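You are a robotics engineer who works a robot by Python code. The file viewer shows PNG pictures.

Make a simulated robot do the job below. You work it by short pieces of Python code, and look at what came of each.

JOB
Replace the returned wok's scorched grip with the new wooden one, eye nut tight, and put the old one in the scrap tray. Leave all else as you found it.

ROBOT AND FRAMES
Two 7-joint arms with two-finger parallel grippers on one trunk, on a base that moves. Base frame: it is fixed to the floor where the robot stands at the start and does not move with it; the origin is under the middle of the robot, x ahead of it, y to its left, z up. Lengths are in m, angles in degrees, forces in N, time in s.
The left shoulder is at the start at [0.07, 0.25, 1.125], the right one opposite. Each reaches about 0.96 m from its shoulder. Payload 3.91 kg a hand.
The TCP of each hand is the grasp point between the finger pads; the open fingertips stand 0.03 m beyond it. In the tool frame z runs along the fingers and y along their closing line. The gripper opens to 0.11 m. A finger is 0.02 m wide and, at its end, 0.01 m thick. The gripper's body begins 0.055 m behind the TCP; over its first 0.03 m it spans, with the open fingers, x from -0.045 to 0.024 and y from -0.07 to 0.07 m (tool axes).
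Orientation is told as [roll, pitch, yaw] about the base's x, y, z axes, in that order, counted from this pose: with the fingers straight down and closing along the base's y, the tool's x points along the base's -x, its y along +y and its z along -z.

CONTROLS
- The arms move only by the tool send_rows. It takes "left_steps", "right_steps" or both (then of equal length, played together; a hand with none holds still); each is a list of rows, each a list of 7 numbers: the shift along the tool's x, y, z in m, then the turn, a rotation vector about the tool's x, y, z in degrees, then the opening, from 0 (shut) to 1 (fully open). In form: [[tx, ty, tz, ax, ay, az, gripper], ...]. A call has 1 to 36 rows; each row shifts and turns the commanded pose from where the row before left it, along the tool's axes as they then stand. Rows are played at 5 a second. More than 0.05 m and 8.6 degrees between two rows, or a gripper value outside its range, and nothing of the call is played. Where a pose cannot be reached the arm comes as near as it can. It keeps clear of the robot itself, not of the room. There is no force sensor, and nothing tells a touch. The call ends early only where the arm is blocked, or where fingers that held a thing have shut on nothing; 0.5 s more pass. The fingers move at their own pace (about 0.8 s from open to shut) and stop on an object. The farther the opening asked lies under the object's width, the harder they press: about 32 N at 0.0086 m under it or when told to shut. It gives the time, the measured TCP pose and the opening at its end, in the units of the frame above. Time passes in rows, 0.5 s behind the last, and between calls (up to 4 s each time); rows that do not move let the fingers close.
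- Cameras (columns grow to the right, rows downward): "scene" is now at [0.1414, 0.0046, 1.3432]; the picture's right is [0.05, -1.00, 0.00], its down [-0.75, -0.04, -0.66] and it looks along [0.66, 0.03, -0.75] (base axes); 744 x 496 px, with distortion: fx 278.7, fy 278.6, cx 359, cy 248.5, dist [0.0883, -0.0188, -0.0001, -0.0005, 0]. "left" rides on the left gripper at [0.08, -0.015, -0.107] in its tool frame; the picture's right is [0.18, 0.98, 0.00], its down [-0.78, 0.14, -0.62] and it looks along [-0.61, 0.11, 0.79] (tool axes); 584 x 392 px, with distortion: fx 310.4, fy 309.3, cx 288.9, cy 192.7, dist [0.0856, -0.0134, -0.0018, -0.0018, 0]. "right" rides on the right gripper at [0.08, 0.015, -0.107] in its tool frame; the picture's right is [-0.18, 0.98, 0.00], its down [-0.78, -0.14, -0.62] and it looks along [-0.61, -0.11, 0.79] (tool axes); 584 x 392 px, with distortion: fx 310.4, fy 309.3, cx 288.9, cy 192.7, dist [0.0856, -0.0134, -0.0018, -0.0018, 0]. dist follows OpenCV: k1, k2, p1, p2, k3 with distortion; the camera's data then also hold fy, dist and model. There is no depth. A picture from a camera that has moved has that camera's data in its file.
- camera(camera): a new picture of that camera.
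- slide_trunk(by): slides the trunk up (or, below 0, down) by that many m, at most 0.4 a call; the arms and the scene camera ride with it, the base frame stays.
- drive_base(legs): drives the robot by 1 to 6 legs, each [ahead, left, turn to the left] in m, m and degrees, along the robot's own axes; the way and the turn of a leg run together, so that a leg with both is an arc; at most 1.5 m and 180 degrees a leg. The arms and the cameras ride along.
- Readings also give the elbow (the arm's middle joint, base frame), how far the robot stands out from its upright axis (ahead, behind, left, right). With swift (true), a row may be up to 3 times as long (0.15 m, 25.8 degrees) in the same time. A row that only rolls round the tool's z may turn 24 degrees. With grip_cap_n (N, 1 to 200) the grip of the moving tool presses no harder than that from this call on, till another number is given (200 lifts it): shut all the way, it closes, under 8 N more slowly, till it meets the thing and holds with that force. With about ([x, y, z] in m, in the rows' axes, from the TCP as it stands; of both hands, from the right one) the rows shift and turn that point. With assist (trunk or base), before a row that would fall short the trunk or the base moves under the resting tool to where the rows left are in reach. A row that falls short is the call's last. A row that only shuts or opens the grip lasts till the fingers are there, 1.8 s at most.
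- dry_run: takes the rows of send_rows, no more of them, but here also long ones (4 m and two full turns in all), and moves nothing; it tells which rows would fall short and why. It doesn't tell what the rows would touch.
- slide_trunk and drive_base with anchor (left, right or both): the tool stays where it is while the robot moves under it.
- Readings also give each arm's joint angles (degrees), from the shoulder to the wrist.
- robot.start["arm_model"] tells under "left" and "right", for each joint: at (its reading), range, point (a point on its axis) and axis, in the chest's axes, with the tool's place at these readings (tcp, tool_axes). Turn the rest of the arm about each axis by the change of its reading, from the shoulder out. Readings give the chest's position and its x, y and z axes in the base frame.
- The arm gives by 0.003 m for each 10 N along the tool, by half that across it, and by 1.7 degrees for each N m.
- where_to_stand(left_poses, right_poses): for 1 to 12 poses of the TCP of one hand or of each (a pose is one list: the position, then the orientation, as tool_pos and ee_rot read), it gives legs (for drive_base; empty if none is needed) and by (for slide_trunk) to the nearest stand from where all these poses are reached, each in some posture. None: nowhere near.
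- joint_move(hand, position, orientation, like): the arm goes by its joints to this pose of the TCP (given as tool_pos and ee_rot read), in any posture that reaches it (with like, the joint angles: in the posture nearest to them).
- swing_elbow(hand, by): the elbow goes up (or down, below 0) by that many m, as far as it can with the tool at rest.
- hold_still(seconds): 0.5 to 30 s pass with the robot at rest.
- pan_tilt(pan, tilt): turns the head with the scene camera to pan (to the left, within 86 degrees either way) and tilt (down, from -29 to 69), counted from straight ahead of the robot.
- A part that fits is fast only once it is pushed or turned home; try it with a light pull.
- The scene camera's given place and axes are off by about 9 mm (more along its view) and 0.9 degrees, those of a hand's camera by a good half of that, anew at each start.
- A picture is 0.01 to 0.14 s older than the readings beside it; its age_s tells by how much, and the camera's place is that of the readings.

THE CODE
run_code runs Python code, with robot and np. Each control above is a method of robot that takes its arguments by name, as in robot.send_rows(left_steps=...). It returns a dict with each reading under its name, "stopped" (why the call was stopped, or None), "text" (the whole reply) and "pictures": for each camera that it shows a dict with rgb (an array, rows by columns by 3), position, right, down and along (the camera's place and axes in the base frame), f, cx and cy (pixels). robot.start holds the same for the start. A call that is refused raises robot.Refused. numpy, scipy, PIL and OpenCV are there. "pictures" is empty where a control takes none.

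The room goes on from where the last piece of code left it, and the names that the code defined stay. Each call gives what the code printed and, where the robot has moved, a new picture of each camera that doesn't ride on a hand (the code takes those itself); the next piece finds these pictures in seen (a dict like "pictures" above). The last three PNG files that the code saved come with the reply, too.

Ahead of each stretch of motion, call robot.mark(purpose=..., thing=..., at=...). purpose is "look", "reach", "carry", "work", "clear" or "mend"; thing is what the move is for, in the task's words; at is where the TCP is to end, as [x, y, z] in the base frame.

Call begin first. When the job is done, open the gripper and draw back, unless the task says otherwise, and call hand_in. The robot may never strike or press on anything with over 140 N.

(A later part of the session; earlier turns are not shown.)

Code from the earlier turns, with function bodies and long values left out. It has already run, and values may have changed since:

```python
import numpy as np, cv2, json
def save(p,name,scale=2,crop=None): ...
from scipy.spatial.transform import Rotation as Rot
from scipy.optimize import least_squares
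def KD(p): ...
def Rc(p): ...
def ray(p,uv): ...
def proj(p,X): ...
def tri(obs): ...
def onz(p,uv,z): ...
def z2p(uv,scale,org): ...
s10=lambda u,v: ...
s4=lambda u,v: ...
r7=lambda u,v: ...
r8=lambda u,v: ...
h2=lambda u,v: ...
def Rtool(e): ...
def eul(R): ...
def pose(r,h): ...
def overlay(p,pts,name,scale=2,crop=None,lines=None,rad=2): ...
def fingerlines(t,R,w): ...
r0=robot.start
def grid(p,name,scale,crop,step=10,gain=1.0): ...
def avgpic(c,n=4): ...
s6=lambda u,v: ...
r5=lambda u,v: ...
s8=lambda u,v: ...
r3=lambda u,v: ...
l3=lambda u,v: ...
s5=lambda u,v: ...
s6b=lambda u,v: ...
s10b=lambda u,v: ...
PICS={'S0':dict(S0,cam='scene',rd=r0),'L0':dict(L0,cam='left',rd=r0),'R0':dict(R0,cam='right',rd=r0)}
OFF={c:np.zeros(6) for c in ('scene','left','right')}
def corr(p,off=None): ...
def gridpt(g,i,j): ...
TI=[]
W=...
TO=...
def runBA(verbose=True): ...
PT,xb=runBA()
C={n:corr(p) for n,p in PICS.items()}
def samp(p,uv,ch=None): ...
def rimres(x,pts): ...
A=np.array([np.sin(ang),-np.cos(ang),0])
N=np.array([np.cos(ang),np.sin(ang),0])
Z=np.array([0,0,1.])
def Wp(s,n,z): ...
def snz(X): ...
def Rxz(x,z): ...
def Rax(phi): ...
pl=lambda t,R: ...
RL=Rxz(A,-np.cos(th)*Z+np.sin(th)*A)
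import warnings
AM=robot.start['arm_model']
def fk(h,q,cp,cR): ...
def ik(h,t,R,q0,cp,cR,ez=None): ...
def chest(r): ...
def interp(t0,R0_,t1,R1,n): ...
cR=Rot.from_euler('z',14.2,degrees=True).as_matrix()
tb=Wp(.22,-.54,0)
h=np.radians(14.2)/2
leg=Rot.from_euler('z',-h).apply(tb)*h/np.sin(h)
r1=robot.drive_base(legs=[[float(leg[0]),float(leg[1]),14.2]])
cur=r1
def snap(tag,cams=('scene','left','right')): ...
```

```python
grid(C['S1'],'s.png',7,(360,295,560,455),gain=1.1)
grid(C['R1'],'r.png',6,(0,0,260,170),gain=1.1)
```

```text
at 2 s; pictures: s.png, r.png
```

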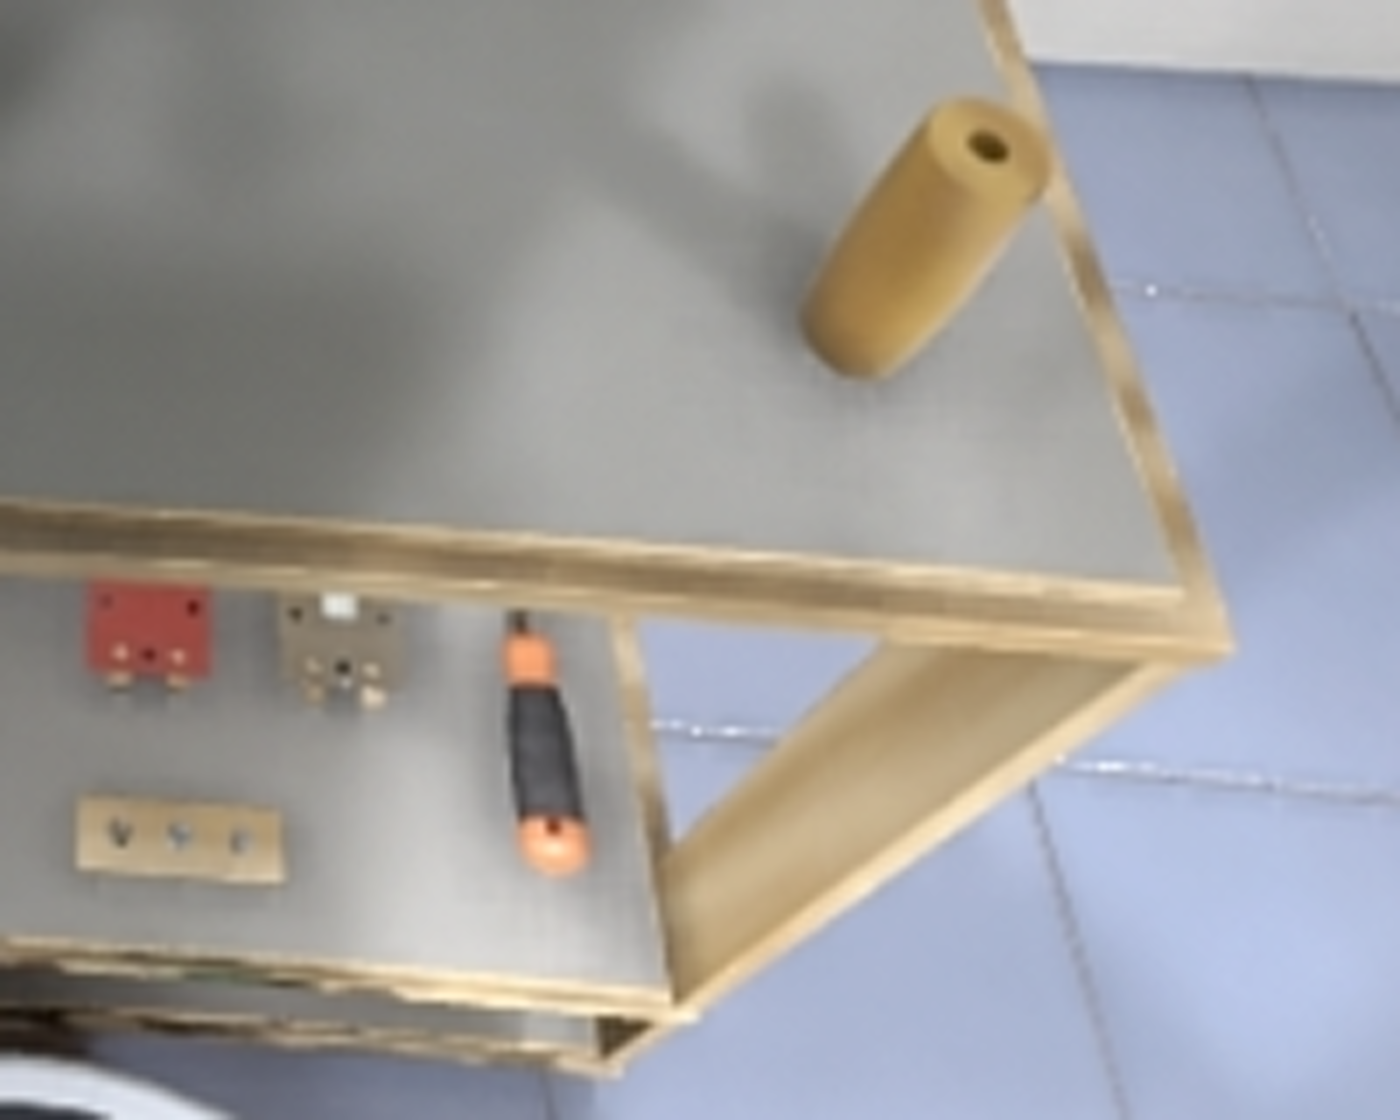

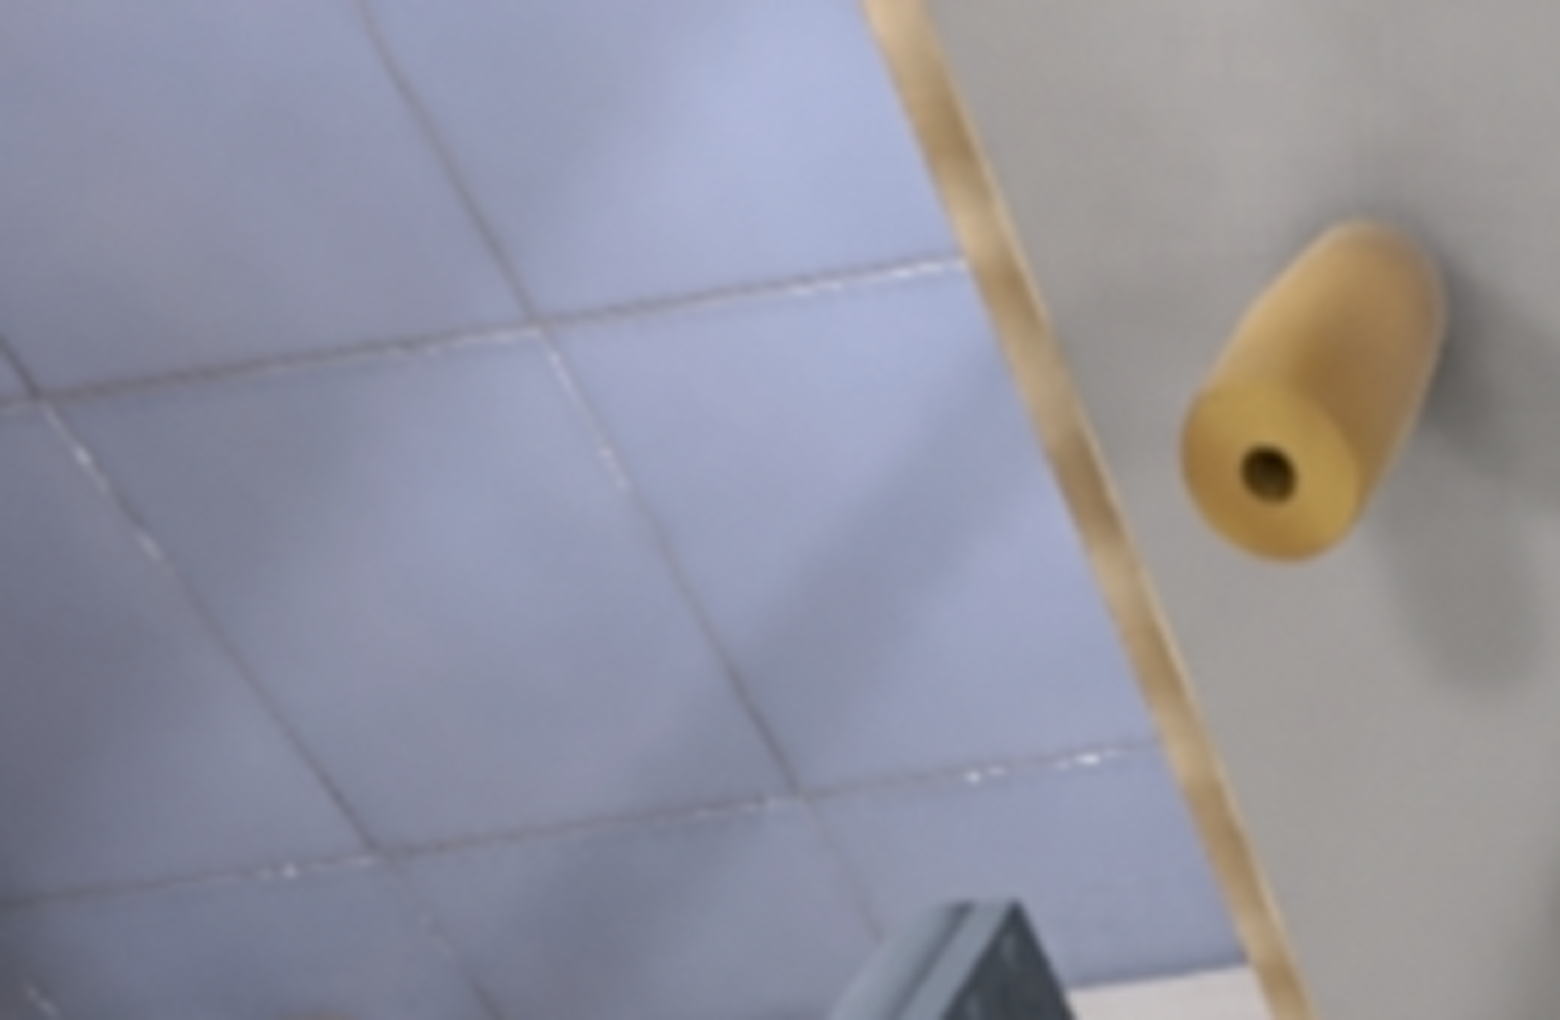

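```python
zz=lambda sc,org:(lambda u,v:z2p((u,v),sc,org))
a=zz(12,(332,240)); b=zz(12,(292,125)); c=zz(10,(0,20)); d=zz(7,(360,295)); e=zz(6,(0,0)); f5=zz(5,(190,160))
W['newtop']+=[('S1',d(988,147)),('R1',e(1268,474))]
W['h1']+=[('S1',d(120,831))];W['h2']+=[('S1',d(180,835))];W['h3']+=[('S1',d(240,839))];W['sd']+=[('S1',d(553,827))]
W['ferrule']+=[('S1',a(460,277))]
W['rv1']+=[('S1',a(137,218)),('L1',c(948,675))];W['rv2']+=[('S1',a(108,304)),('L1',c(1027,479))];W['rv3']+=[('S1',a(120,337)),('L1',c(871,307))]
W['corner']=[('S0',s6(1036,396)),('S1',d(1236,654))]
W['matFR']=[('S0',s6(997,366)),('S1',d(1183,590))]
W['matBL']=[('S0',s8(624,455)),('L0',l3(925,466)),('L1',h2(708,459))]
W['eye']=[('S1',a(1288,312)),('R1',b(234,462)),('R0',r7(158,439))]
W['brass']=[('S1',a(1130,304)),('R1',b(516,421)),('R0',r7(268,402)),('S0',s10(835,457))]
g0=xb[18:23].copy()
def addtile(n,uv):
    X=onz(C[n],uv,0); c_,s_=np.cos(g0[2]),np.sin(g0[2]); d_=X[:2]-g0[:2]
    ij=np.array([c_*d_[0]+s_*d_[1],-s_*d_[0]+c_*d_[1]])/g0[3]; print(n,ij); TI.append((n,uv,*np.round(ij)))
for n,uv in [('R1',e(535,325)),('R1',e(40,399)),('R1',e(381,857)),('R1',e(800,798)),('S1',d(1350,305)),('L1',h2(1017,51)),('L1',h2(912,235))]: addtile(n,uv)
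PP={}
def runBA(verbose=False):
    names=list(W); cams=['scene','left','right']; pn=sorted({n for k in W for n,_ in W[k]})
    x0=np.concatenate([np.concatenate([OFF[c] for c in cams]),g0,[0.0224,0.0254,0.0462,-0.0617,0.03,1.0]]+[tri([(corr(PICS[n]),uv) for n,uv in W[k]])[0] for k in names]+[np.zeros(6*len(pn))])
    m=29+3*len(names)
    def res(x,rep=False):
        off={c:x[6*i:6*i+6] for i,c in enumerate(cams)}; g=x[18:23]; s=x[23:29]; X=x[29:m].reshape(-1,3); pp=x[m:].reshape(-1,6)
        C={n:corr(PICS[n],off[PICS[n]['cam']]+pp[i]) for i,n in enumerate(pn)}; out=[]
        out+=list((pp/np.array([.0005]*3+[.0015]*3)).ravel())
        for c,k in zip(cams,(1,.6,.6)): out+=list(off[c]/(k*np.array([.006,.006,.012,.01,.01,.01])))
        out+=[(s[4]-.03)/.0007,(s[5]-1)/.05,(g[3]-g[4])/.002]
        for n,uv,i,j in TI:
            e=proj(C[n],gridpt(g,i,j))[0]-uv; out+=list(e/.6)
            if rep and abs(e).max()>.7: print('tile',n,e)
        for k,Xk in zip(names,X):
            for n,uv in W[k]:
                e=proj(C[n],Xk)[0]-uv; out+=list(e/.4)
                if rep and abs(e).max()>.7: print(k,n,e)
        for n,h,d,uv in TO:
            t,R=pose(PICS[n]['rd'],h); w=PICS[n]['rd'][h+'_width']
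            v=np.array([d[1]*s[5],d[2]*w/2,s[4]]) if d[0]=='f' else np.array([s[0],d[2]*s[1+d[1]],s[3]])
            cam=C[n] if PICS[n]['cam']!=h else corr(PICS[n],off[h])
            e=proj(cam,t+R@v)[0]-uv; out+=list(e/(.8 if d[0]=='f' else .4))
            if rep and abs(e).max()>.7: print(n,h,d,e)
        return np.array(out)
    sol=least_squares(res,x0,loss='soft_l1',x_scale=.01,max_nfev=25); x=sol.x
    res(x,True)
    sd=np.sqrt(np.diag(np.linalg.inv(sol.jac.T@sol.jac)))
    for i,c in enumerate(cams): OFF[c]=x[6*i:6*i+6]; print(c,OFF[c],sd[6*i:6*i+6])
    print(x[18:29]); 
    for i,n in enumerate(pn): PP[n]=x[m+6*i:m+6*i+6]; C[n]=corr(PICS[n],OFF[PICS[n]['cam']]+PP[n]); print(n,PP[n])
    PT={k:x[29+3*i:32+3*i] for i,k in enumerate(names)}
    for i,k in enumerate(names): print(k,PT[k],snz(PT[k]),sd[29+3*i:32+3*i])
    return PT,x
import time; t_=time.time(); PT,xb=runBA(); print(time.time()-t_)
for n,h in [('R0','right'),('R1','right'),('L0','left'),('L1','left')]:
    t,R=pose(PICS[n]['rd'],h); print(n,R.T@(PICS[n]['position']-t),Rot.from_matrix(R.T@Rc(PICS[n])).as_rotvec())
```

```text
R1 [ 1.0093 -0.9912]
R1 [ 1.0091 -1.987 ]
R1 [ 2.0147 -1.9902]
R1 [ 2.0141 -0.9951]
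S1 [ 2.005  -1.0009]
L1 [0.9923 5.0087]
L1 [2.0038 5.0234]
tile S0 [ 1.0048 -0.0128]
tile R0 [0.1858 0.8815]
brass R0 [0.5391 0.7864]
R0 right ('f', 0.01, -1) [-0.7804 -0.6005]
R0 right ('f', -0.01, 1) [-0.0303  1.435 ]
L0 left ('f', 0.01, -1) [0.2128 0.8166]
L0 left ('f', -0.01, 1) [-0.5799 -1.7709]
S0 right ('f', -0.01, -1) [-0.2066 -1.4891]
S0 left ('f', 0.01, 1) [ 0.4229 -0.7283]
S0 left ('f', 0.01, -1) [-0.6631 -0.9864]
S0 right ('f', 0.01, 1) [ 0.9713 -0.0106]
scene [ 0.0059  0.0043  0.0098  0.0173 -0.0056 -0.0017] [0.0009 0.0011 0.0011 0.0025 0.002  0.0018]
left [-0.0011  0.0019 -0.0012 -0.0012  0.0045 -0.0039] [0.0002 0.0006 0.0007 0.0028 0.0018 0.0013]
right [ 0.0004 -0.0024  0.0114 -0.0018 -0.0028 -0.0079] [0.0002 0.0006 0.0007 0.0026 0.0017 0.0011]
[ 0.4831 -0.7023  0.2582  0.3029  0.3027  0.0225  0.0252  0.046  -0.0618  0.03    0.9568]
L0 [ 0.0001  0.0005  0.0002 -0.0008  0.0012 -0.0011]
L1 [-0.0001 -0.0003 -0.0001  0.0001 -0.0016  0.0014]
R0 [ 0.0002  0.0004 -0.0001 -0.0005  0.0008  0.0002]
R1 [-0.0002 -0.0001  0.      0.0003 -0.0015 -0.0006]
S0 [ 0.     -0.     -0.      0.0002 -0.0004  0.0004]
S1 [-0.      0.0001  0.     -0.      0.0002 -0.0005]
newtop [ 0.5857 -0.3067  0.8824] [ 0.4424 -0.1256  0.8824] [0.0011 0.0009 0.0018]
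h1 [ 0.5222 -0.1295  0.2098] [ 0.2551 -0.1437  0.2098] [0.0033 0.0014 0.0111]
h2 [ 0.5292 -0.1587  0.2122] [ 0.2851 -0.1441  0.2122] [0.0035 0.0015 0.0114]
h3 [ 0.5358 -0.1878  0.217 ] [ 0.315  -0.1448  0.217 ] [0.0038 0.0018 0.0122]
sd [ 0.5829 -0.3274  0.2406] [ 0.4618 -0.1334  0.2406] [0.0044 0.0032 0.0128]
ferrule [ 0.6478 -0.0503  0.8598] [ 0.2091 -0.0025  0.8598] [0.003  0.0009 0.0032]
rv1 [0.6526 0.0146 0.848 ] [0.1474 0.018  0.848 ] [0.001  0.0007 0.0014]
rv2 [0.637  0.0153 0.8389] [0.1429 0.0031 0.8389] [0.0011 0.0007 0.0016]
rv3 [0.6234 0.0073 0.8483] [ 0.1473 -0.012   0.8483] [0.0011 0.0007 0.0015]
corner [ 0.5361 -0.4061  0.759 ] [ 0.5266 -0.198   0.759 ] [0.0031 0.0031 0.0054]
bin1 [0.5968 0.5793 0.361 ] [-0.4138  0.1025  0.361 ] [0.0034 0.0049 0.0088]
matFR [ 0.5454 -0.3923  0.7652] [ 0.5155 -0.1856  0.7652] [0.003  0.0028 0.005 ]
matBL [0.7629 0.3687 0.7716] [-0.1689  0.2118  0.7716] [0.0034 0.0023 0.0037]
eye [ 0.6901 -0.1948  0.8534] [0.3596 0.003  0.8534] [0.0021 0.0008 0.0026]
brass [ 0.679  -0.1676  0.858 ] [ 0.3305 -0.001   0.858 ] [0.0021 0.0008 0.0025]
5.534090995788574
R0 [ 0.079   0.0156 -0.1098] [-0.4797 -0.5774  1.6781]
R1 [ 0.0801  0.0141 -0.1085] [-0.4846 -0.5775  1.6801]
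L0 [ 0.0812 -0.0138 -0.1077] [-0.554  -0.4592  1.3358]
L1 [ 0.0783 -0.013  -0.1094] [-0.5515 -0.4603  1.3349]
at 2 s; pictures: none, as the robot has not moved
```

```python
for k in '01':
    S,L,R_=PICS['S'+k],PICS['L'+k],PICS['R'+k]
    print(Rc(S).T@(L['position']-S['position']),Rc(S).T@(R_['position']-S['position']),Rc(S).T@(pose(L['rd'],'left')[0]-S['position']),Rc(S).T@(pose(L['rd'],'right')[0]-S['position']))
    print(Rot.from_matrix(Rc(S).T@Rc(L)).as_rotvec(),Rot.from_matrix(Rc(S).T@Rc(R_)).as_rotvec(), S['position'],L['position'],R_['position'],S['along'],S['right'])
for i in range(3):
    p=robot.camera(camera='right')['pictures']['right']; print(p['position'],p['along'])
```

```text
[-0.1887 -0.0739  0.3556] [ 0.1529 -0.0312  0.2177] [-0.1982 -0.0645  0.4905] [ 0.1724 -0.0179  0.3518]
[-0.1259  0.0826  3.0388] [-0.2184 -0.0826 -2.9568] [0.1414 0.0046 1.3432] [0.421  0.2075 1.1237] [ 0.3154 -0.1398  1.1996] [ 0.6563  0.0327 -0.7538] [ 0.0498 -0.9988  0.    ]
[-0.1895 -0.076   0.3554] [ 0.1526 -0.0311  0.2183] [-0.1985 -0.0631  0.4897] [ 0.1708 -0.0191  0.3521]
[-0.1258  0.0858  3.037 ] [-0.2173 -0.0826 -2.9559] [ 0.2694 -0.1438  1.3432] [0.4888 0.1252 1.1252] [ 0.4747 -0.2384  1.199 ] [ 0.6257  0.2    -0.754 ] [ 0.304  -0.9527 -0.0004]
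[ 0.4747 -0.2384  1.199 ] [ 0.6118  0.0485 -0.7895]
[ 0.4747 -0.2384  1.199 ] [ 0.6118  0.0485 -0.7895]
[ 0.4747 -0.2384  1.199 ] [ 0.6118  0.0485 -0.7895]
at 2 s; pictures: none, as the robot has not moved
```

```python
def T4(t,R): T=np.eye(4); T[:3,:3]=R; T[:3,3]=t; return T
T0={h:T4(*pose(cur,h)) for h in ('left','right')}; DEL={h:np.eye(4) for h in T0}; G={'left':1.,'right':1.}
LOG={h:[(np.eye(4),T0[h].copy())] for h in T0}
def cmd(h): T=T0[h]@DEL[h]; return T[:3,3].copy(),T[:3,:3].copy()
def rows_of(h,path):
    t,R=cmd(h); out=[]
    for t1,R1,g in path:
        out.append([float(v) for v in list(R.T@(t1-t))+list(Rot.from_matrix(R.T@R1).as_rotvec(degrees=True))+[np.clip(g,0,1)]]); t,R=t1,R1
    return out
def report(r):
    for h in ('left','right'):
        t,R=pose(r,h); tc,Rc_=cmd(h); dv=Rot.from_matrix(R@Rc_.T).as_rotvec(degrees=True)
        print(h,'snz',snz(t),'err mm',((snz(t)-snz(tc))*1000).round(1),'rot(s,n,z)',np.array([dv@A,dv@N,dv[2]]).round(2),'w',r[h+'_width'],'q',r[h+'_joint angles'],'elb',snz(r[h+'_elbow']).round(2))
    print('t',r['time_s'],'stopped',r['stopped'],'chest',r['chest position'])
def play(left=None,right=None,dry=False,**kw):
    ps={h:p for h,p in (('left',left),('right',right)) if p is not None}
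    args={h+'_steps':rows_of(h,p) for h,p in ps.items()}
    if dry:
        for k,v in args.items(): v=np.array(v); print(k,len(v),np.linalg.norm(v[:,:3],axis=1).max(),np.linalg.norm(v[:,3:6],axis=1).max())
        tx=robot.dry_run(**args)['text']; print(tx); return tx.startswith('every row is in reach')
    global cur
    r=robot.send_rows(**args,**kw); cur=r
    for h,p in ps.items():
        DEL[h]=np.linalg.inv(T0[h])@T4(p[-1][0],p[-1][1]); G[h]=p[-1][2]
    for h in T0: LOG[h].append((DEL[h].copy(),T4(*pose(r,h))))
    report(r)
    if r['stopped']: print(r['text'])
    return r
def ease(n,a=.15):
    u=(np.arange(n)+.5)/n; v=np.minimum(1,np.minimum(u,1-u)/a) if a>0 else np.ones(n); return np.cumsum(v)/v.sum()
def Rbp(beta,phi): # beta: 0 level toward the wok, 90 straight down
    b=np.radians(beta); z=-A*np.cos(b)-Z*np.sin(b); up=Z*np.cos(b)-A*np.sin(b); p=np.radians(phi)
    return Rxz(np.cos(p)*up+np.sin(p)*N,z)
def bez(P,u):
    P=[np.array(p,float) for p in P]
    while len(P)>1: P=[a+(b-a)*u for a,b in zip(P[:-1],P[1:])]
    return P[0]
def mkpath(h,ctrl,Rf,g1,n,a=.15,gf=None):
    t,R=cmd(h); g_0=G[h]
    if not callable(Rf):
        rv=Rot.from_matrix(R.T@Rf).as_rotvec(); F=lambda u:R@Rot.from_rotvec(rv*u).as_matrix()
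    else:
        dv=Rot.from_matrix(Rf(0).T@R).as_rotvec(); F=lambda u:Rf(u)@Rot.from_rotvec(dv*(1-u)).as_matrix()
    return [(bez([t]+list(ctrl),u),F(u),g_0+(g1-g_0)*(gf(u) if gf else u)) for u in ease(n,a)]
fl_=lambda v:[float(x) for x in v]
ZA=.857
th=np.radians(35); RL=Rxz(A,-np.cos(th)*Z+np.sin(th)*A); tL=Wp(.175,0,ZA+.016)
pL=mkpath('left',[tL-RL[:,2]*.12,tL-RL[:,2]*.05],RL,.5,29)
pR=mkpath('right',[Wp(.45,0,1.03),Wp(.47,0,.88),Wp(.425,0,ZA)],lambda u:Rbp(90*(1-u),-90+180*u),.3,29)
if play(pL,pR,dry=True):
    robot.mark(purpose='reach',thing='eye nut and wok',at=fl_(Wp(.38,0,ZA)))
    play(pL,pR); snap(2)
    save(C['L2'],'l.png',2); save(C['R2'],'r.png',2)
```

```text
left_steps 29 0.010176096879377742 3.832629441800717
right_steps 29 0.01875450209740786 8.179803079567055
every row is in reach
left snz [ 0.1468 -0.0017  0.9169] err mm [ 0.5 -1.7  2.9] rot(s,n,z) [ 0.16 -0.2   0.02] w 0.0557 q [65.9, 40.1, -67.7, 111.0, 89.6, -69.9, 153.8] elb [-0.29 -0.17  1.  ]
right snz [ 0.4262 -0.0001  0.8585] err mm [ 1.2 -0.1  1.5] rot(s,n,z) [0.2 0.3 0. ] w 0.033 q [45.1, 60.8, -69.9, 95.0, -11.0, 57.2, -21.7] elb [ 0.8  -0.3   0.98]
t 9.0 stopped None chest [0.1378, -0.1838, 1.1244]
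at 9 s; pictures: scene, l.png, r.png
```

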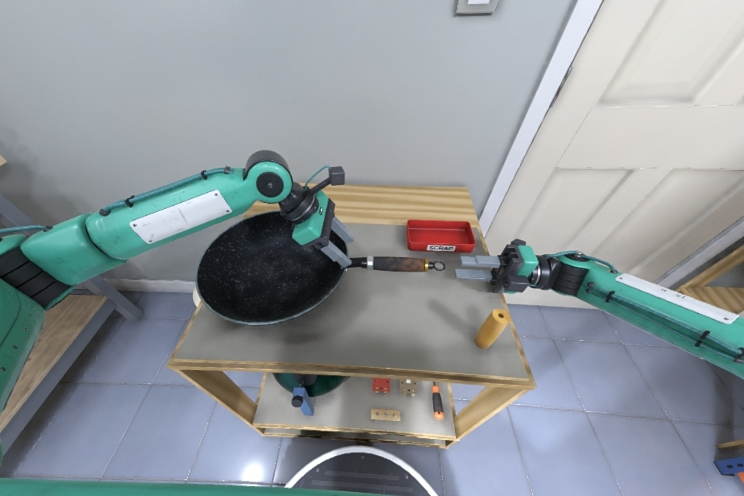

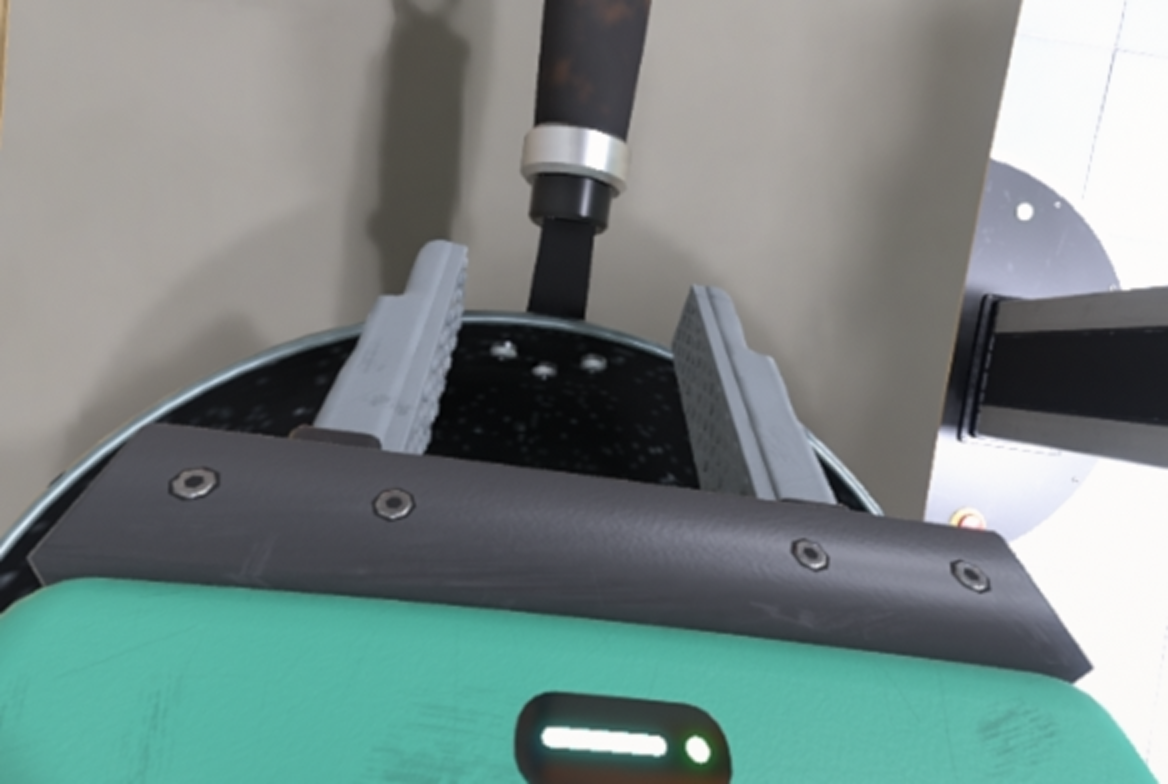

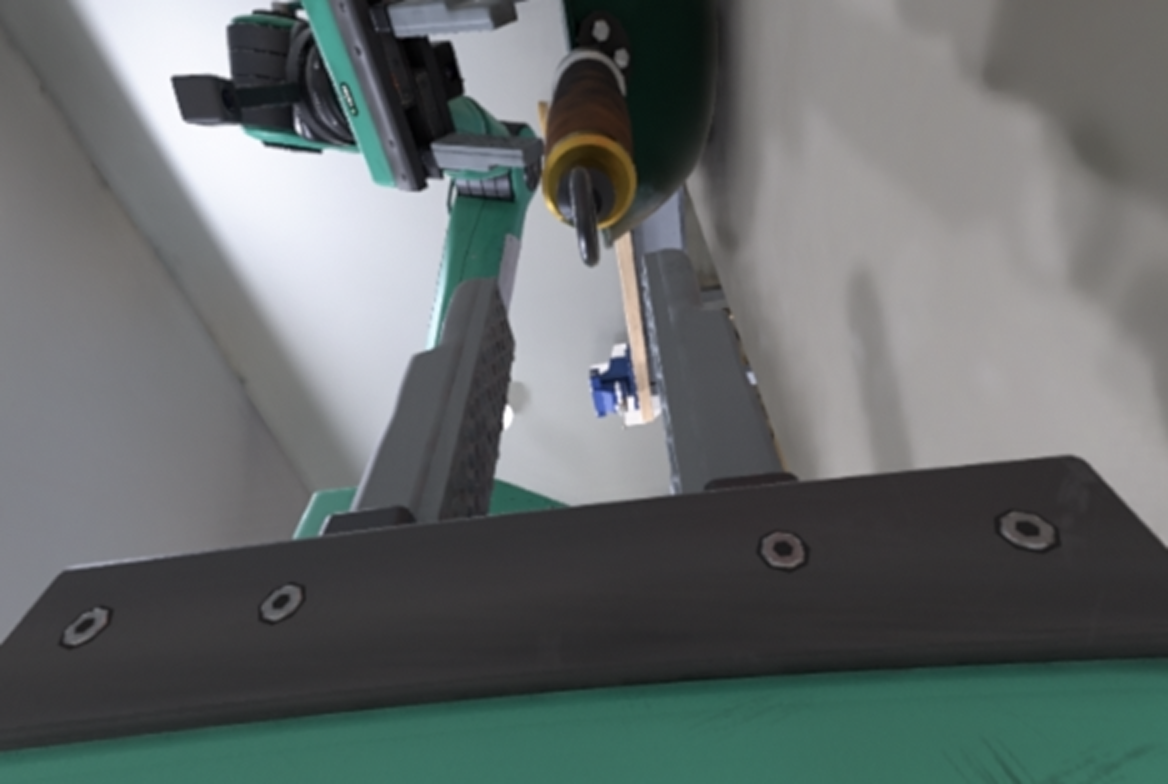

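```python
grid(C['L2'],'l.png',6,(220,0,360,200),gain=1.5)
grid(C['R2'],'r.png',9,(245,0,345,140),gain=1.6)
grid(C['S2'],'s.png',6,(280,160,540,310),gain=1.2)
```

```text
at 9 s; pictures: l.png, r.png, s.png
```

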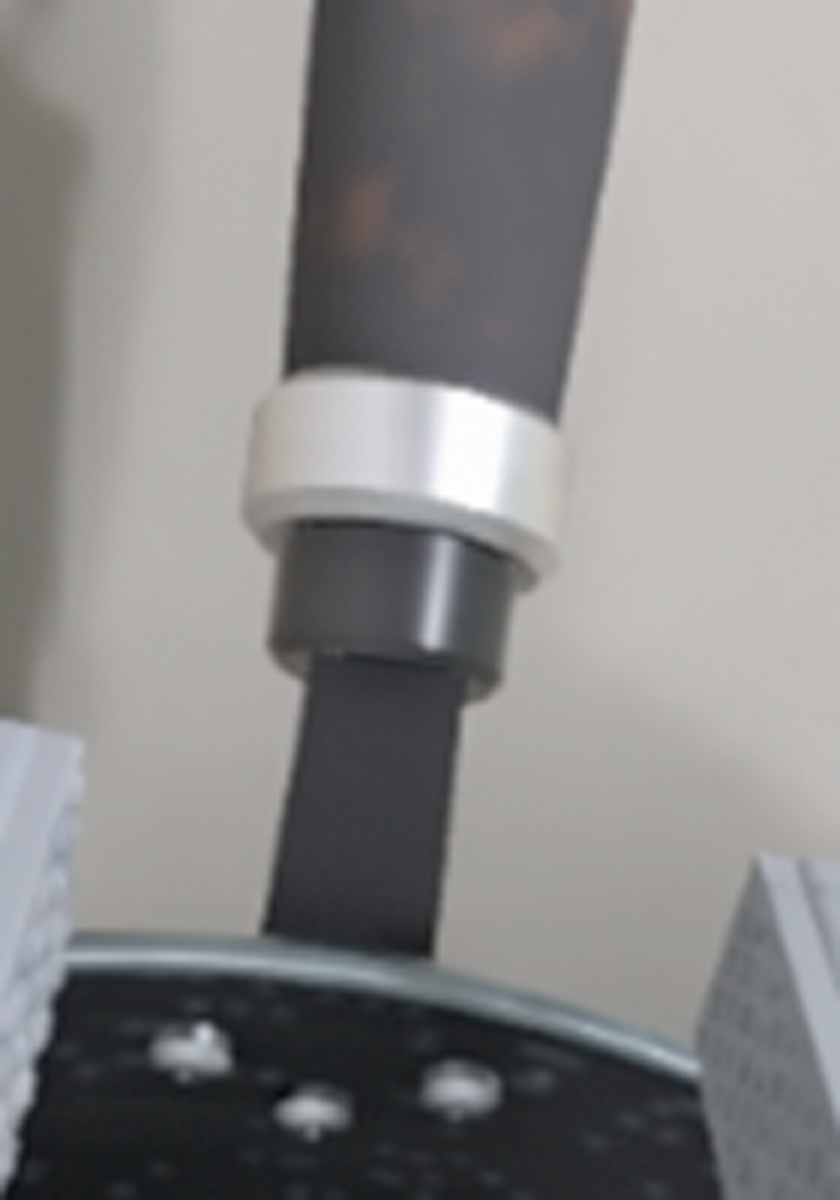

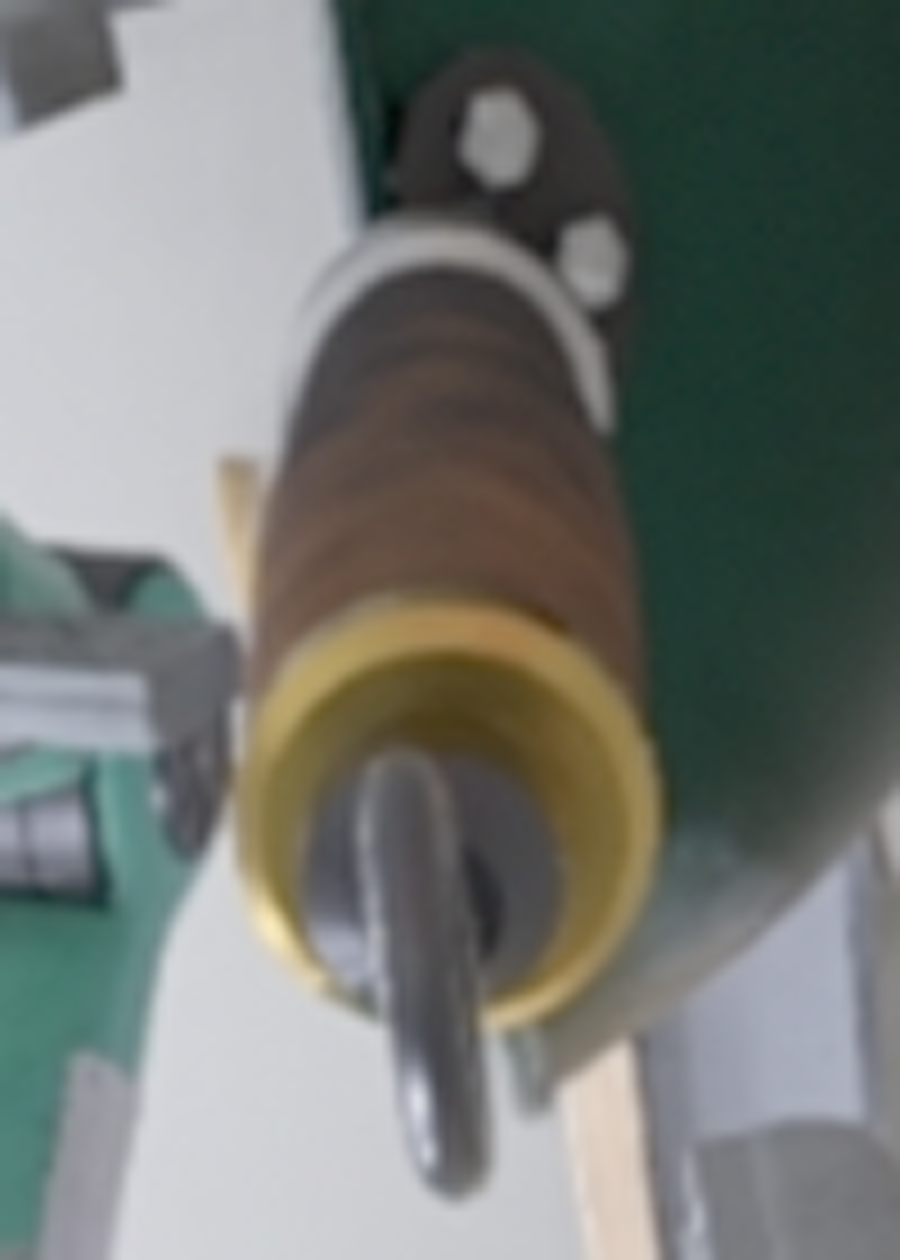

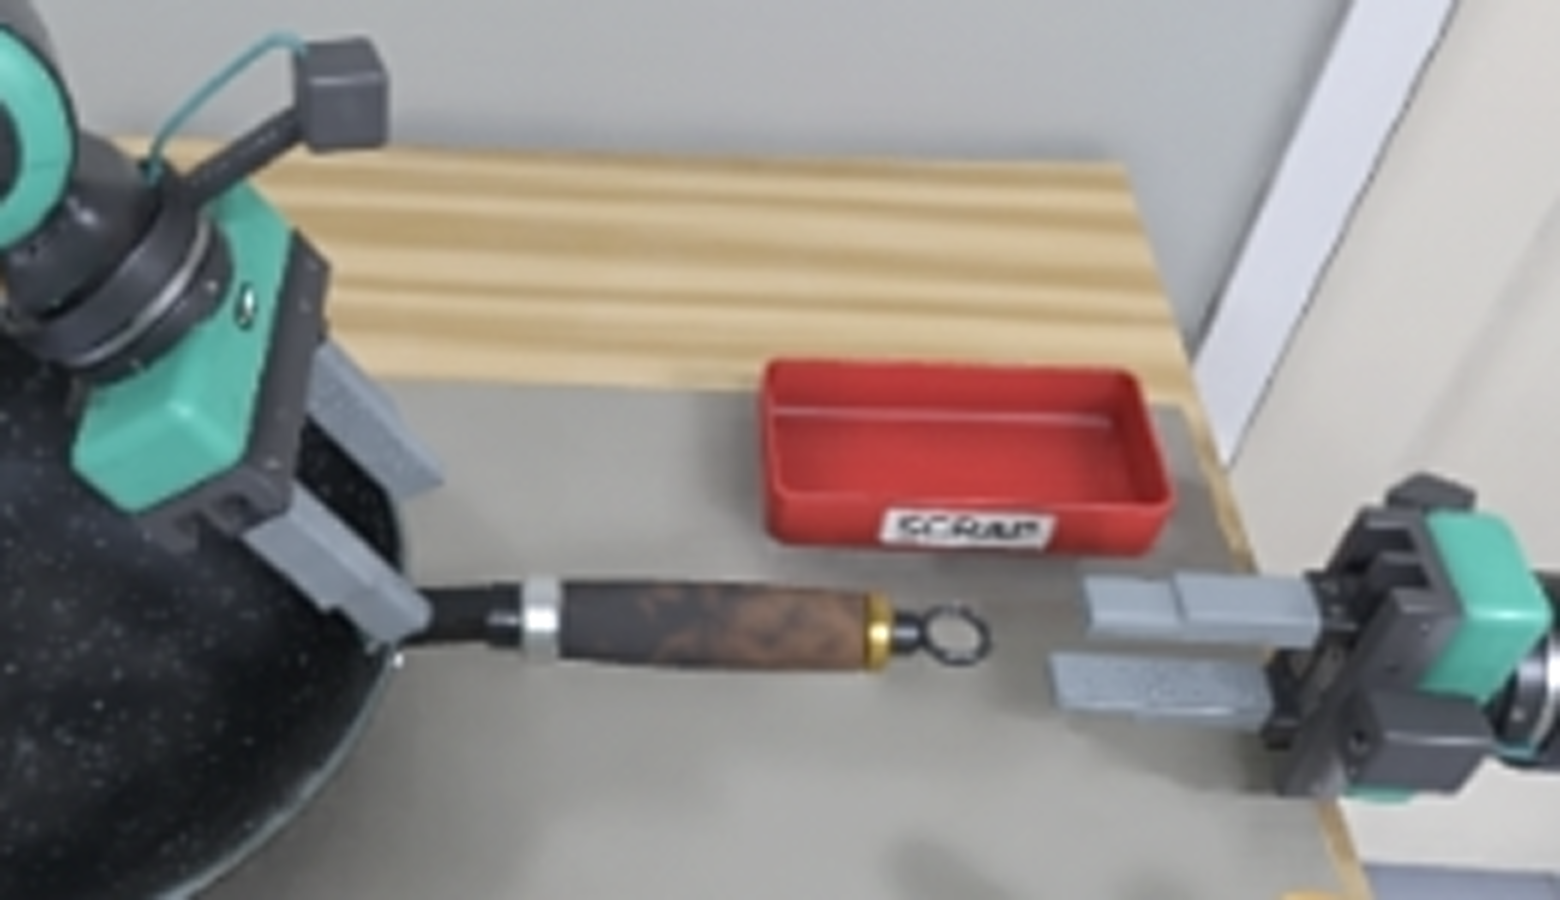

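```python
def avgT(Ts):
    return T4(np.mean([T[:3,3] for T in Ts],0),Rot.from_matrix([T[:3,:3] for T in Ts]).mean().as_matrix())
def camT(p): return T4(p['position'],Rc(p))
def dT(v): return T4(v[:3],Rot.from_rotvec(v[3:]).as_matrix())
NOM={}
for h,sg in (('left',-1),('right',1)):
    NOM[h]=avgT([np.linalg.inv(T4(*pose(p['rd'],h)))@camT(p) for p in PICS.values() if p['cam']==h]); print(h,NOM[h][:3].T); NOM[h][:3,3]=[.08,.015*sg,-.107]
def toolT(p):
    h=p['cam']; return avgT([T4(*pose(p['rd'],h)),camT(p)@np.linalg.inv(NOM[h])])
def setcam(p,T):
    q=dict(p); q['position']=T[:3,3]; q['right'],q['down'],q['along']=T[:3,:3].T; return q
for n,p in PICS.items():
    if p['cam']!='scene': print(n,snz(pose(p['rd'],p['cam'])[0]),snz((camT(p)@np.linalg.inv(NOM[p['cam']]))[:3,3]))
    else: print(n,snz(p['position']))
```

```text
left [[ 0.1796  0.9837 -0.0001]
 [-0.7749  0.1414 -0.6161]
 [-0.6061  0.1107  0.7877]
 [ 0.0794 -0.0139 -0.1083]]
right [[-0.1789  0.9839 -0.0008]
 [-0.7757 -0.1415 -0.6151]
 [-0.6053 -0.1094  0.7885]
 [ 0.0793  0.0146 -0.1082]]
S0 [ 0.0317 -0.48    1.3432]
L0 [-0.0897 -0.0773  1.0158] [-0.0913 -0.078   1.0166]
R0 [ 0.2488 -0.274   1.0898] [ 0.2487 -0.2731  1.0925]
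S1 [ 0.2069 -0.3923  1.3432]
L1 [-0.0139 -0.0358  1.0155] [-0.0158 -0.0342  1.0179]
R1 [ 0.3623 -0.1366  1.0902] [ 0.3632 -0.1365  1.0919]
S2 [ 0.2073 -0.3931  1.3431]
L2 [ 0.1468 -0.0017  0.9169] [ 0.1454 -0.0016  0.9169]
R2 [ 0.4262 -0.0001  0.8585] [ 0.4254 -0.0014  0.8592]
at 9 s; pictures: none, as the robot has not moved
```

```python
for h,sg in (('left',-1),('right',1)): NOM[h][:3,3]=[.0796,.0145*sg,-.1075]
l6=zz(6,(220,0)); r9=zz(9,(245,0)); s6c=zz(6,(280,160)); sa=zz(12,(332,240)); rb=zz(12,(292,125)); lc=zz(10,(0,20))
W.pop('brass',None); W.pop('ferrule',None); EYE=W.pop('eye')
W['rv1']+=[('L2',l6(192,1054))];W['rv2']+=[('L2',l6(313,1111))];W['rv3']+=[('L2',l6(460,1091))]
TO+=[('S2','right',('f',.01,1),s6c(1048,654)),('S2','left',('f',.01,-1),s6c(444,480)),('S2','left',('f',-.01,-1),s6c(400,501)),
 ('L2','left',('f',.01,1),l6(759,855)),('L2','left',('f',-.01,1),l6(698,1045)),('L2','left',('f',.01,-1),l6(82,741))]
# (pic, kind, s-name, r-name, pixels)
HO=[('L2','c','sf0','rf',[l6(*p) for p in [(330,487),(420,495),(500,517),(555,550)]]),
('L2','c','sf1','rf',[l6(*p) for p in [(290,378),(350,369),(440,378),(520,400),(555,420)]]),
('L2','c','ss','rs',[l6(*p) for p in [(330,650),(430,657),(290,671),(480,700)]]),
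('L2','s',None,'rs',[l6(*p) for p in [(271,610),(509,640)]]),
('L2','s',None,'rg0',[l6(*p) for p in [(283,360),(560,400)]]),
('L2','s',None,'rg1',[l6(*p) for p in [(311,20),(622,60)]]),
('L2','s',None,'rf',[l6(*p) for p in [(245,460),(570,500)]]),
('L1','s',None,'rs',[lc(*p) for p in [(190,202),(210,540)]]),
('L1','c','ss','rs',[lc(*p) for p in [(183,320),(200,450),(215,255)]]),
('R2','c','sb0','rb',[r9(*p) for p in [(300,645),(430,596),(540,615),(630,720)]]),
('R2','c','sb1','rb',[r9(*p) for p in [(500,1028),(600,965),(657,860),(270,955),(238,830)]]),
('R2','c','sf0','rf',[r9(*p) for p in [(340,262),(430,222),(520,255),(590,335)]]),
('R2','t',None,None,[r9(*p) for p in [(400,748),(455,1198),(372,960),(476,940),(358,820),(452,810),(395,1130),(494,1120)]]),
('R1','t',None,None,[rb(*p) for p in [(108,462),(230,348),(235,576)]]),
('R1','s',None,'rb',[rb(*p) for p in [(495,278),(530,562)]]),
('R1','s',None,'rn',[rb(*p) for p in [(415,358),(432,521)]]),
('R1','c','sb0','rb',[rb(*p) for p in [(556,400),(565,500)]]),
('R1','c','sb1','rb',[rb(*p) for p in [(472,400),(482,500)]]),
('S1','s',None,'rf',[sa(*p) for p in [(458,190),(455,365)]]),
('S1','c','sf0','rf',[sa(422,270)]),('S1','c','sf1','rf',[sa(500,270)]),
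('S1','s',None,'rb',[sa(*p) for p in [(1130,224),(1128,383)]]),
('R0','s',None,'rg0',[r7(*p) for p in [(760,189),(803,316)]]),
]
HM=dict(n0=0,z0=.857,n1=0,z1=.857,ss=.188,rs=.0125,sf0=.203,sf1=.216,rf=.017,rg0=.0145,rg1=.0165,sb0=.327,sb1=.334,rb=.015,rn=.009,se=.36,Re=.0115,rw=.0025,roll=0.)
def hframe(m):
    p0=Wp(.21,m['n0'],m['z0']); p1=Wp(.36,m['n1'],m['z1']); a=(p1-p0)/np.linalg.norm(p1-p0); n=np.cross(Z,a); n/=np.linalg.norm(n)
    return p0-a*.21,a,n,np.cross(a,n)
TH=np.linspace(0,2*np.pi,73)
def circ(c,u,v,r): return c+r*(np.outer(np.cos(TH),u)+np.outer(np.sin(TH),v))
def polyd(o,d,Pn):
    Q=Pn-o; Q=Q-np.outer(Q@d,d); a,b=Q[:-1],Q[1:]; e=b-a; t=np.clip(-(a*e).sum(1)/((e*e).sum(1)+1e-18),0,1)
    return np.linalg.norm(a+e*t[:,None],axis=1).min()
def hres(m,Cc,HO,rep=False):
    o0,a,n,u=hframe(m); out=[]
    for pn,k,sn,rn,uvs in HO:
        es=[]
        for uv in uvs:
            o,d=ray(Cc[pn],uv)
            if k=='c': c=o0+a*m[sn]; e=polyd(o,d,circ(c,n,u,m[rn]))
            elif k=='t': c=o0+a*m['se']; e=polyd(o,d,circ(c,a,n*np.cos(m['roll'])-u*np.sin(m['roll']),m['Re']))-m['rw']
            else:
                w=np.cross(a,d); w/=np.linalg.norm(w); e=abs((o-o0)@w)-m[rn]; c=o0+a*np.linalg.lstsq(np.stack([a,-d],1),o-o0,rcond=None)[0][0]
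            es.append(e/np.linalg.norm(c-o)*300)
        out+=es
        if rep: print(pn,k,sn,rn,np.round(es,2))
    return out
def runBA2():
    names=list(W); cams=['scene','left','right']; pn=list(PICS); hk=list(HM)
    x0=np.concatenate([np.concatenate([OFF[c] for c in cams]),g0,[0.0224,0.0254,0.0462,-0.0617,0.03,1.0]]+[tri([(corr(PICS[n]),uv) for n,uv in W[k]])[0] for k in names]+[np.zeros(6*len(pn)),[HM[k] for k in hk]])
    m=29+3*len(names); m2=m+6*len(pn)
    B={n:(camT(p) if p['cam']=='scene' else toolT(p)) for n,p in PICS.items()}
    def cams_(x):
        off={c:x[6*i:6*i+6] for i,c in enumerate(cams)}; pp=x[m:m2].reshape(-1,6); TT={n:B[n]@dT(pp[i]) for i,n in enumerate(pn)}
        return TT,{n:setcam(PICS[n],TT[n]@(NOM.get(PICS[n]['cam'],np.eye(4)))@dT(off[PICS[n]['cam']])) for n in pn}
    def res(x,rep=False):
        g=x[18:23]; s=x[23:29]; X=x[29:m].reshape(-1,3); pp=x[m:m2].reshape(-1,6); hm=dict(zip(hk,x[m2:]))
        TT,C=cams_(x); out=list((pp/np.array([.0006]*3+[.0013]*3)).ravel())
        for i,k in enumerate((1,.6,.6)): out+=list(x[6*i:6*i+6]/(k*np.array([.006,.006,.012,.01,.01,.01])))
        out+=[(s[4]-.03)/.0007,(s[5]-1)/.05,(g[3]-g[4])/.002]
        for n,uv,i,j in TI: out+=list((proj(C[n],gridpt(g,i,j))[0]-uv)/.6)
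        o0,a,_,_=hframe(hm)
        for k,Xk,ob in list(zip(names,X,[W[k] for k in names]))+[('eye',o0+a*hm['se'],EYE)]:
            for n,uv in ob:
                e=proj(C[n],Xk)[0]-uv; out+=list(e/.4)
                if rep and abs(e).max()>.7: print(k,n,e)
        for n,h,d,uv in TO:
            T=TT[h[0].upper()+n[1:]]; w=PICS[n]['rd'][h+'_width']
            v=np.array([d[1]*s[5],d[2]*w/2,s[4]]) if d[0]=='f' else np.array([s[0],d[2]*s[1+d[1]],s[3]])
            e=proj(C[n],T[:3,3]+T[:3,:3]@v)[0]-uv; out+=list(e/(.8 if d[0]=='f' else .4))
            if rep and abs(e).max()>.7: print(n,h,d,e)
        out+=list(np.array(hres(hm,C,HO,rep))/.4)
        return np.array(out)
    sol=least_squares(res,x0,loss='soft_l1',x_scale=.01,max_nfev=15); x=sol.x; res(x,True)
    sd=np.sqrt(np.diag(np.linalg.pinv(sol.jac.T@sol.jac)))
    for i,c in enumerate(cams): OFF[c]=x[6*i:6*i+6]; print(c,OFF[c],sd[6*i:6*i+6])
    TT,Cc=cams_(x); C.update(Cc); print(x[23:29])
    for i,k in enumerate(hk): HM[k]=x[m2+i]; print(k,round(HM[k],4),round(sd[m2+i],4),end='; ')
    PT={k:x[29+3*i:32+3*i] for i,k in enumerate(names)}; print()
    for i,k in enumerate(names): print(k,snz(PT[k]),sd[29+3*i:32+3*i])
    for n in pn: print(n,snz(TT[n][:3,3]))
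    return PT,TT
t_=time.time(); PT,TT=runBA2(); print(time.time()-t_)
```

```text
rv1 L2 [-1.5912 -0.241 ]
rv2 S0 [-0.1298  0.7889]
rv3 L2 [-1.0886  0.0567]
eye R0 [0.167  0.8158]
R0 right ('f', 0.01, -1) [-1.9028 -1.5766]
R0 right ('f', 0.01, 1) [ 0.144  -1.6759]
R0 right ('f', -0.01, 1) [-0.0749  1.6849]
L0 left ('f', -0.01, -1) [0.7615 0.3039]
L0 left ('f', 0.01, 1) [ 1.1984 -0.7854]
S0 right ('f', -0.01, -1) [-0.2383 -2.0037]
S0 left ('f', 0.01, -1) [-0.9037 -0.7666]
S0 right ('f', 0.01, 1) [0.9812 0.0385]
L0 left ('s', 1, -1) [0.0311 0.8096]
L0 left ('s', 0, -1) [-0.2255  1.1059]
L0 left ('s', 0, 1) [-0.1329  1.1596]
L0 left ('s', 1, 1) [0.2392 1.3678]
S2 right ('f', 0.01, 1) [ 0.4185 -1.0119]
L2 left ('f', -0.01, 1) [-1.197   0.2559]
L2 left ('f', 0.01, -1) [ 1.3554 -0.2953]
L2 c sf0 rf [0.05 0.04 0.03 0.29]
L2 c sf1 rf [0.07 0.17 0.22 0.12 0.19]
L2 c ss rs [0.37 0.69 0.78 0.88]
L2 s None rs [0.64 0.08]
L2 s None rg0 [ 0.6  -0.74]
L2 s None rg1 [ 0.26 -1.57]
L2 s None rf [1.99 0.72]
L1 s None rs [0.22 0.13]
L1 c ss rs [0.93 0.9  1.01]
R2 c sb0 rb [0.09 0.62 0.12 0.26]
R2 c sb1 rb [0.28 0.2  1.32 0.13 0.96]
R2 c sf0 rf [0.46 1.22 1.93 0.35]
R2 t None None [ 0.31 -1.98  0.14 -0.01  0.3  -0.07  0.76 -0.44]
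R1 t None None [-0.3  -0.04 -0.16]
R1 s None rb [0.75 0.06]
R1 s None rn [-0.31 -0.02]
R1 c sb0 rb [0.29 0.15]
R1 c sb1 rb [0.36 0.22]
S1 s None rf [-0.15  0.36]
S1 c sf0 rf [0.42]
S1 c sf1 rf [1.01]
S1 s None rb [-0.04  0.06]
R0 s None rg0 [ 0.19 -0.96]
scene [ 0.0056  0.004   0.0096  0.0171 -0.0054 -0.0017] [0.001  0.0013 0.0013 0.0024 0.0017 0.0018]
left [-0.      0.0008 -0.0019 -0.0016  0.0043 -0.0039] [0.0002 0.0006 0.0006 0.0026 0.0016 0.0019]
right [ 0.0015 -0.0007  0.0102 -0.0014 -0.0036 -0.0082] [0.0002 0.0006 0.0006 0.0023 0.0015 0.0015]
[ 0.0223  0.0252  0.0459 -0.0617  0.0298  1.    ]
n0 0.0014 0.0005; z0 0.8553 0.0009; n1 0.0023 0.0009; z1 0.8562 0.001; ss 0.189 0.0007; rs 0.0122 0.0002; sf0 0.2032 0.0007; sf1 0.2143 0.0007; rf 0.0159 0.0004; rg0 0.0143 0.0005; rg1 0.0161 0.0005; sb0 0.3264 0.0009; sb1 0.3338 0.0009; rb 0.0144 0.0002; rn 0.0088 0.0004; se 0.3589 0.0009; Re 0.0115 0.0004; rw 0.0024 0.0002; roll -0.0 0.0212; 
newtop [ 0.4423 -0.1255  0.8825] [0.0013 0.001  0.0019]
h1 [ 0.2548 -0.1451  0.2138] [0.0032 0.0013 0.0112]
h2 [ 0.2846 -0.1456  0.2167] [0.0034 0.0015 0.0115]
h3 [ 0.314  -0.1469  0.2234] [0.0038 0.0018 0.0127]
sd [ 0.4605 -0.1351  0.2455] [0.0043 0.0031 0.0128]
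rv1 [0.1472 0.0166 0.8485] [0.0007 0.0005 0.0012]
rv2 [0.1427 0.0016 0.8395] [0.0006 0.0005 0.0012]
rv3 [ 0.1475 -0.0133  0.8485] [0.0006 0.0006 0.0012]
corner [ 0.5252 -0.1989  0.7611] [0.0031 0.0032 0.0055]
bin1 [-0.4126  0.1012  0.3621] [0.0034 0.0049 0.009 ]
matFR [ 0.5146 -0.1863  0.7666] [0.003  0.0028 0.005 ]
matBL [-0.1677  0.2082  0.7742] [0.0034 0.0023 0.0037]
S0 [ 0.0315 -0.4798  1.3434]
L0 [-0.0901 -0.0775  1.0162]
R0 [ 0.2483 -0.2739  1.0908]
S1 [ 0.207  -0.3923  1.3432]
L1 [-0.0136 -0.035   1.0171]
R1 [ 0.3634 -0.1376  1.0907]
S2 [ 0.2073 -0.3931  1.3431]
L2 [ 0.1458 -0.0016  0.917 ]
R2 [ 0.4261 -0.0014  0.8594]
12.074502944946289
at 9 s; pictures: none, as the robot has not moved
```

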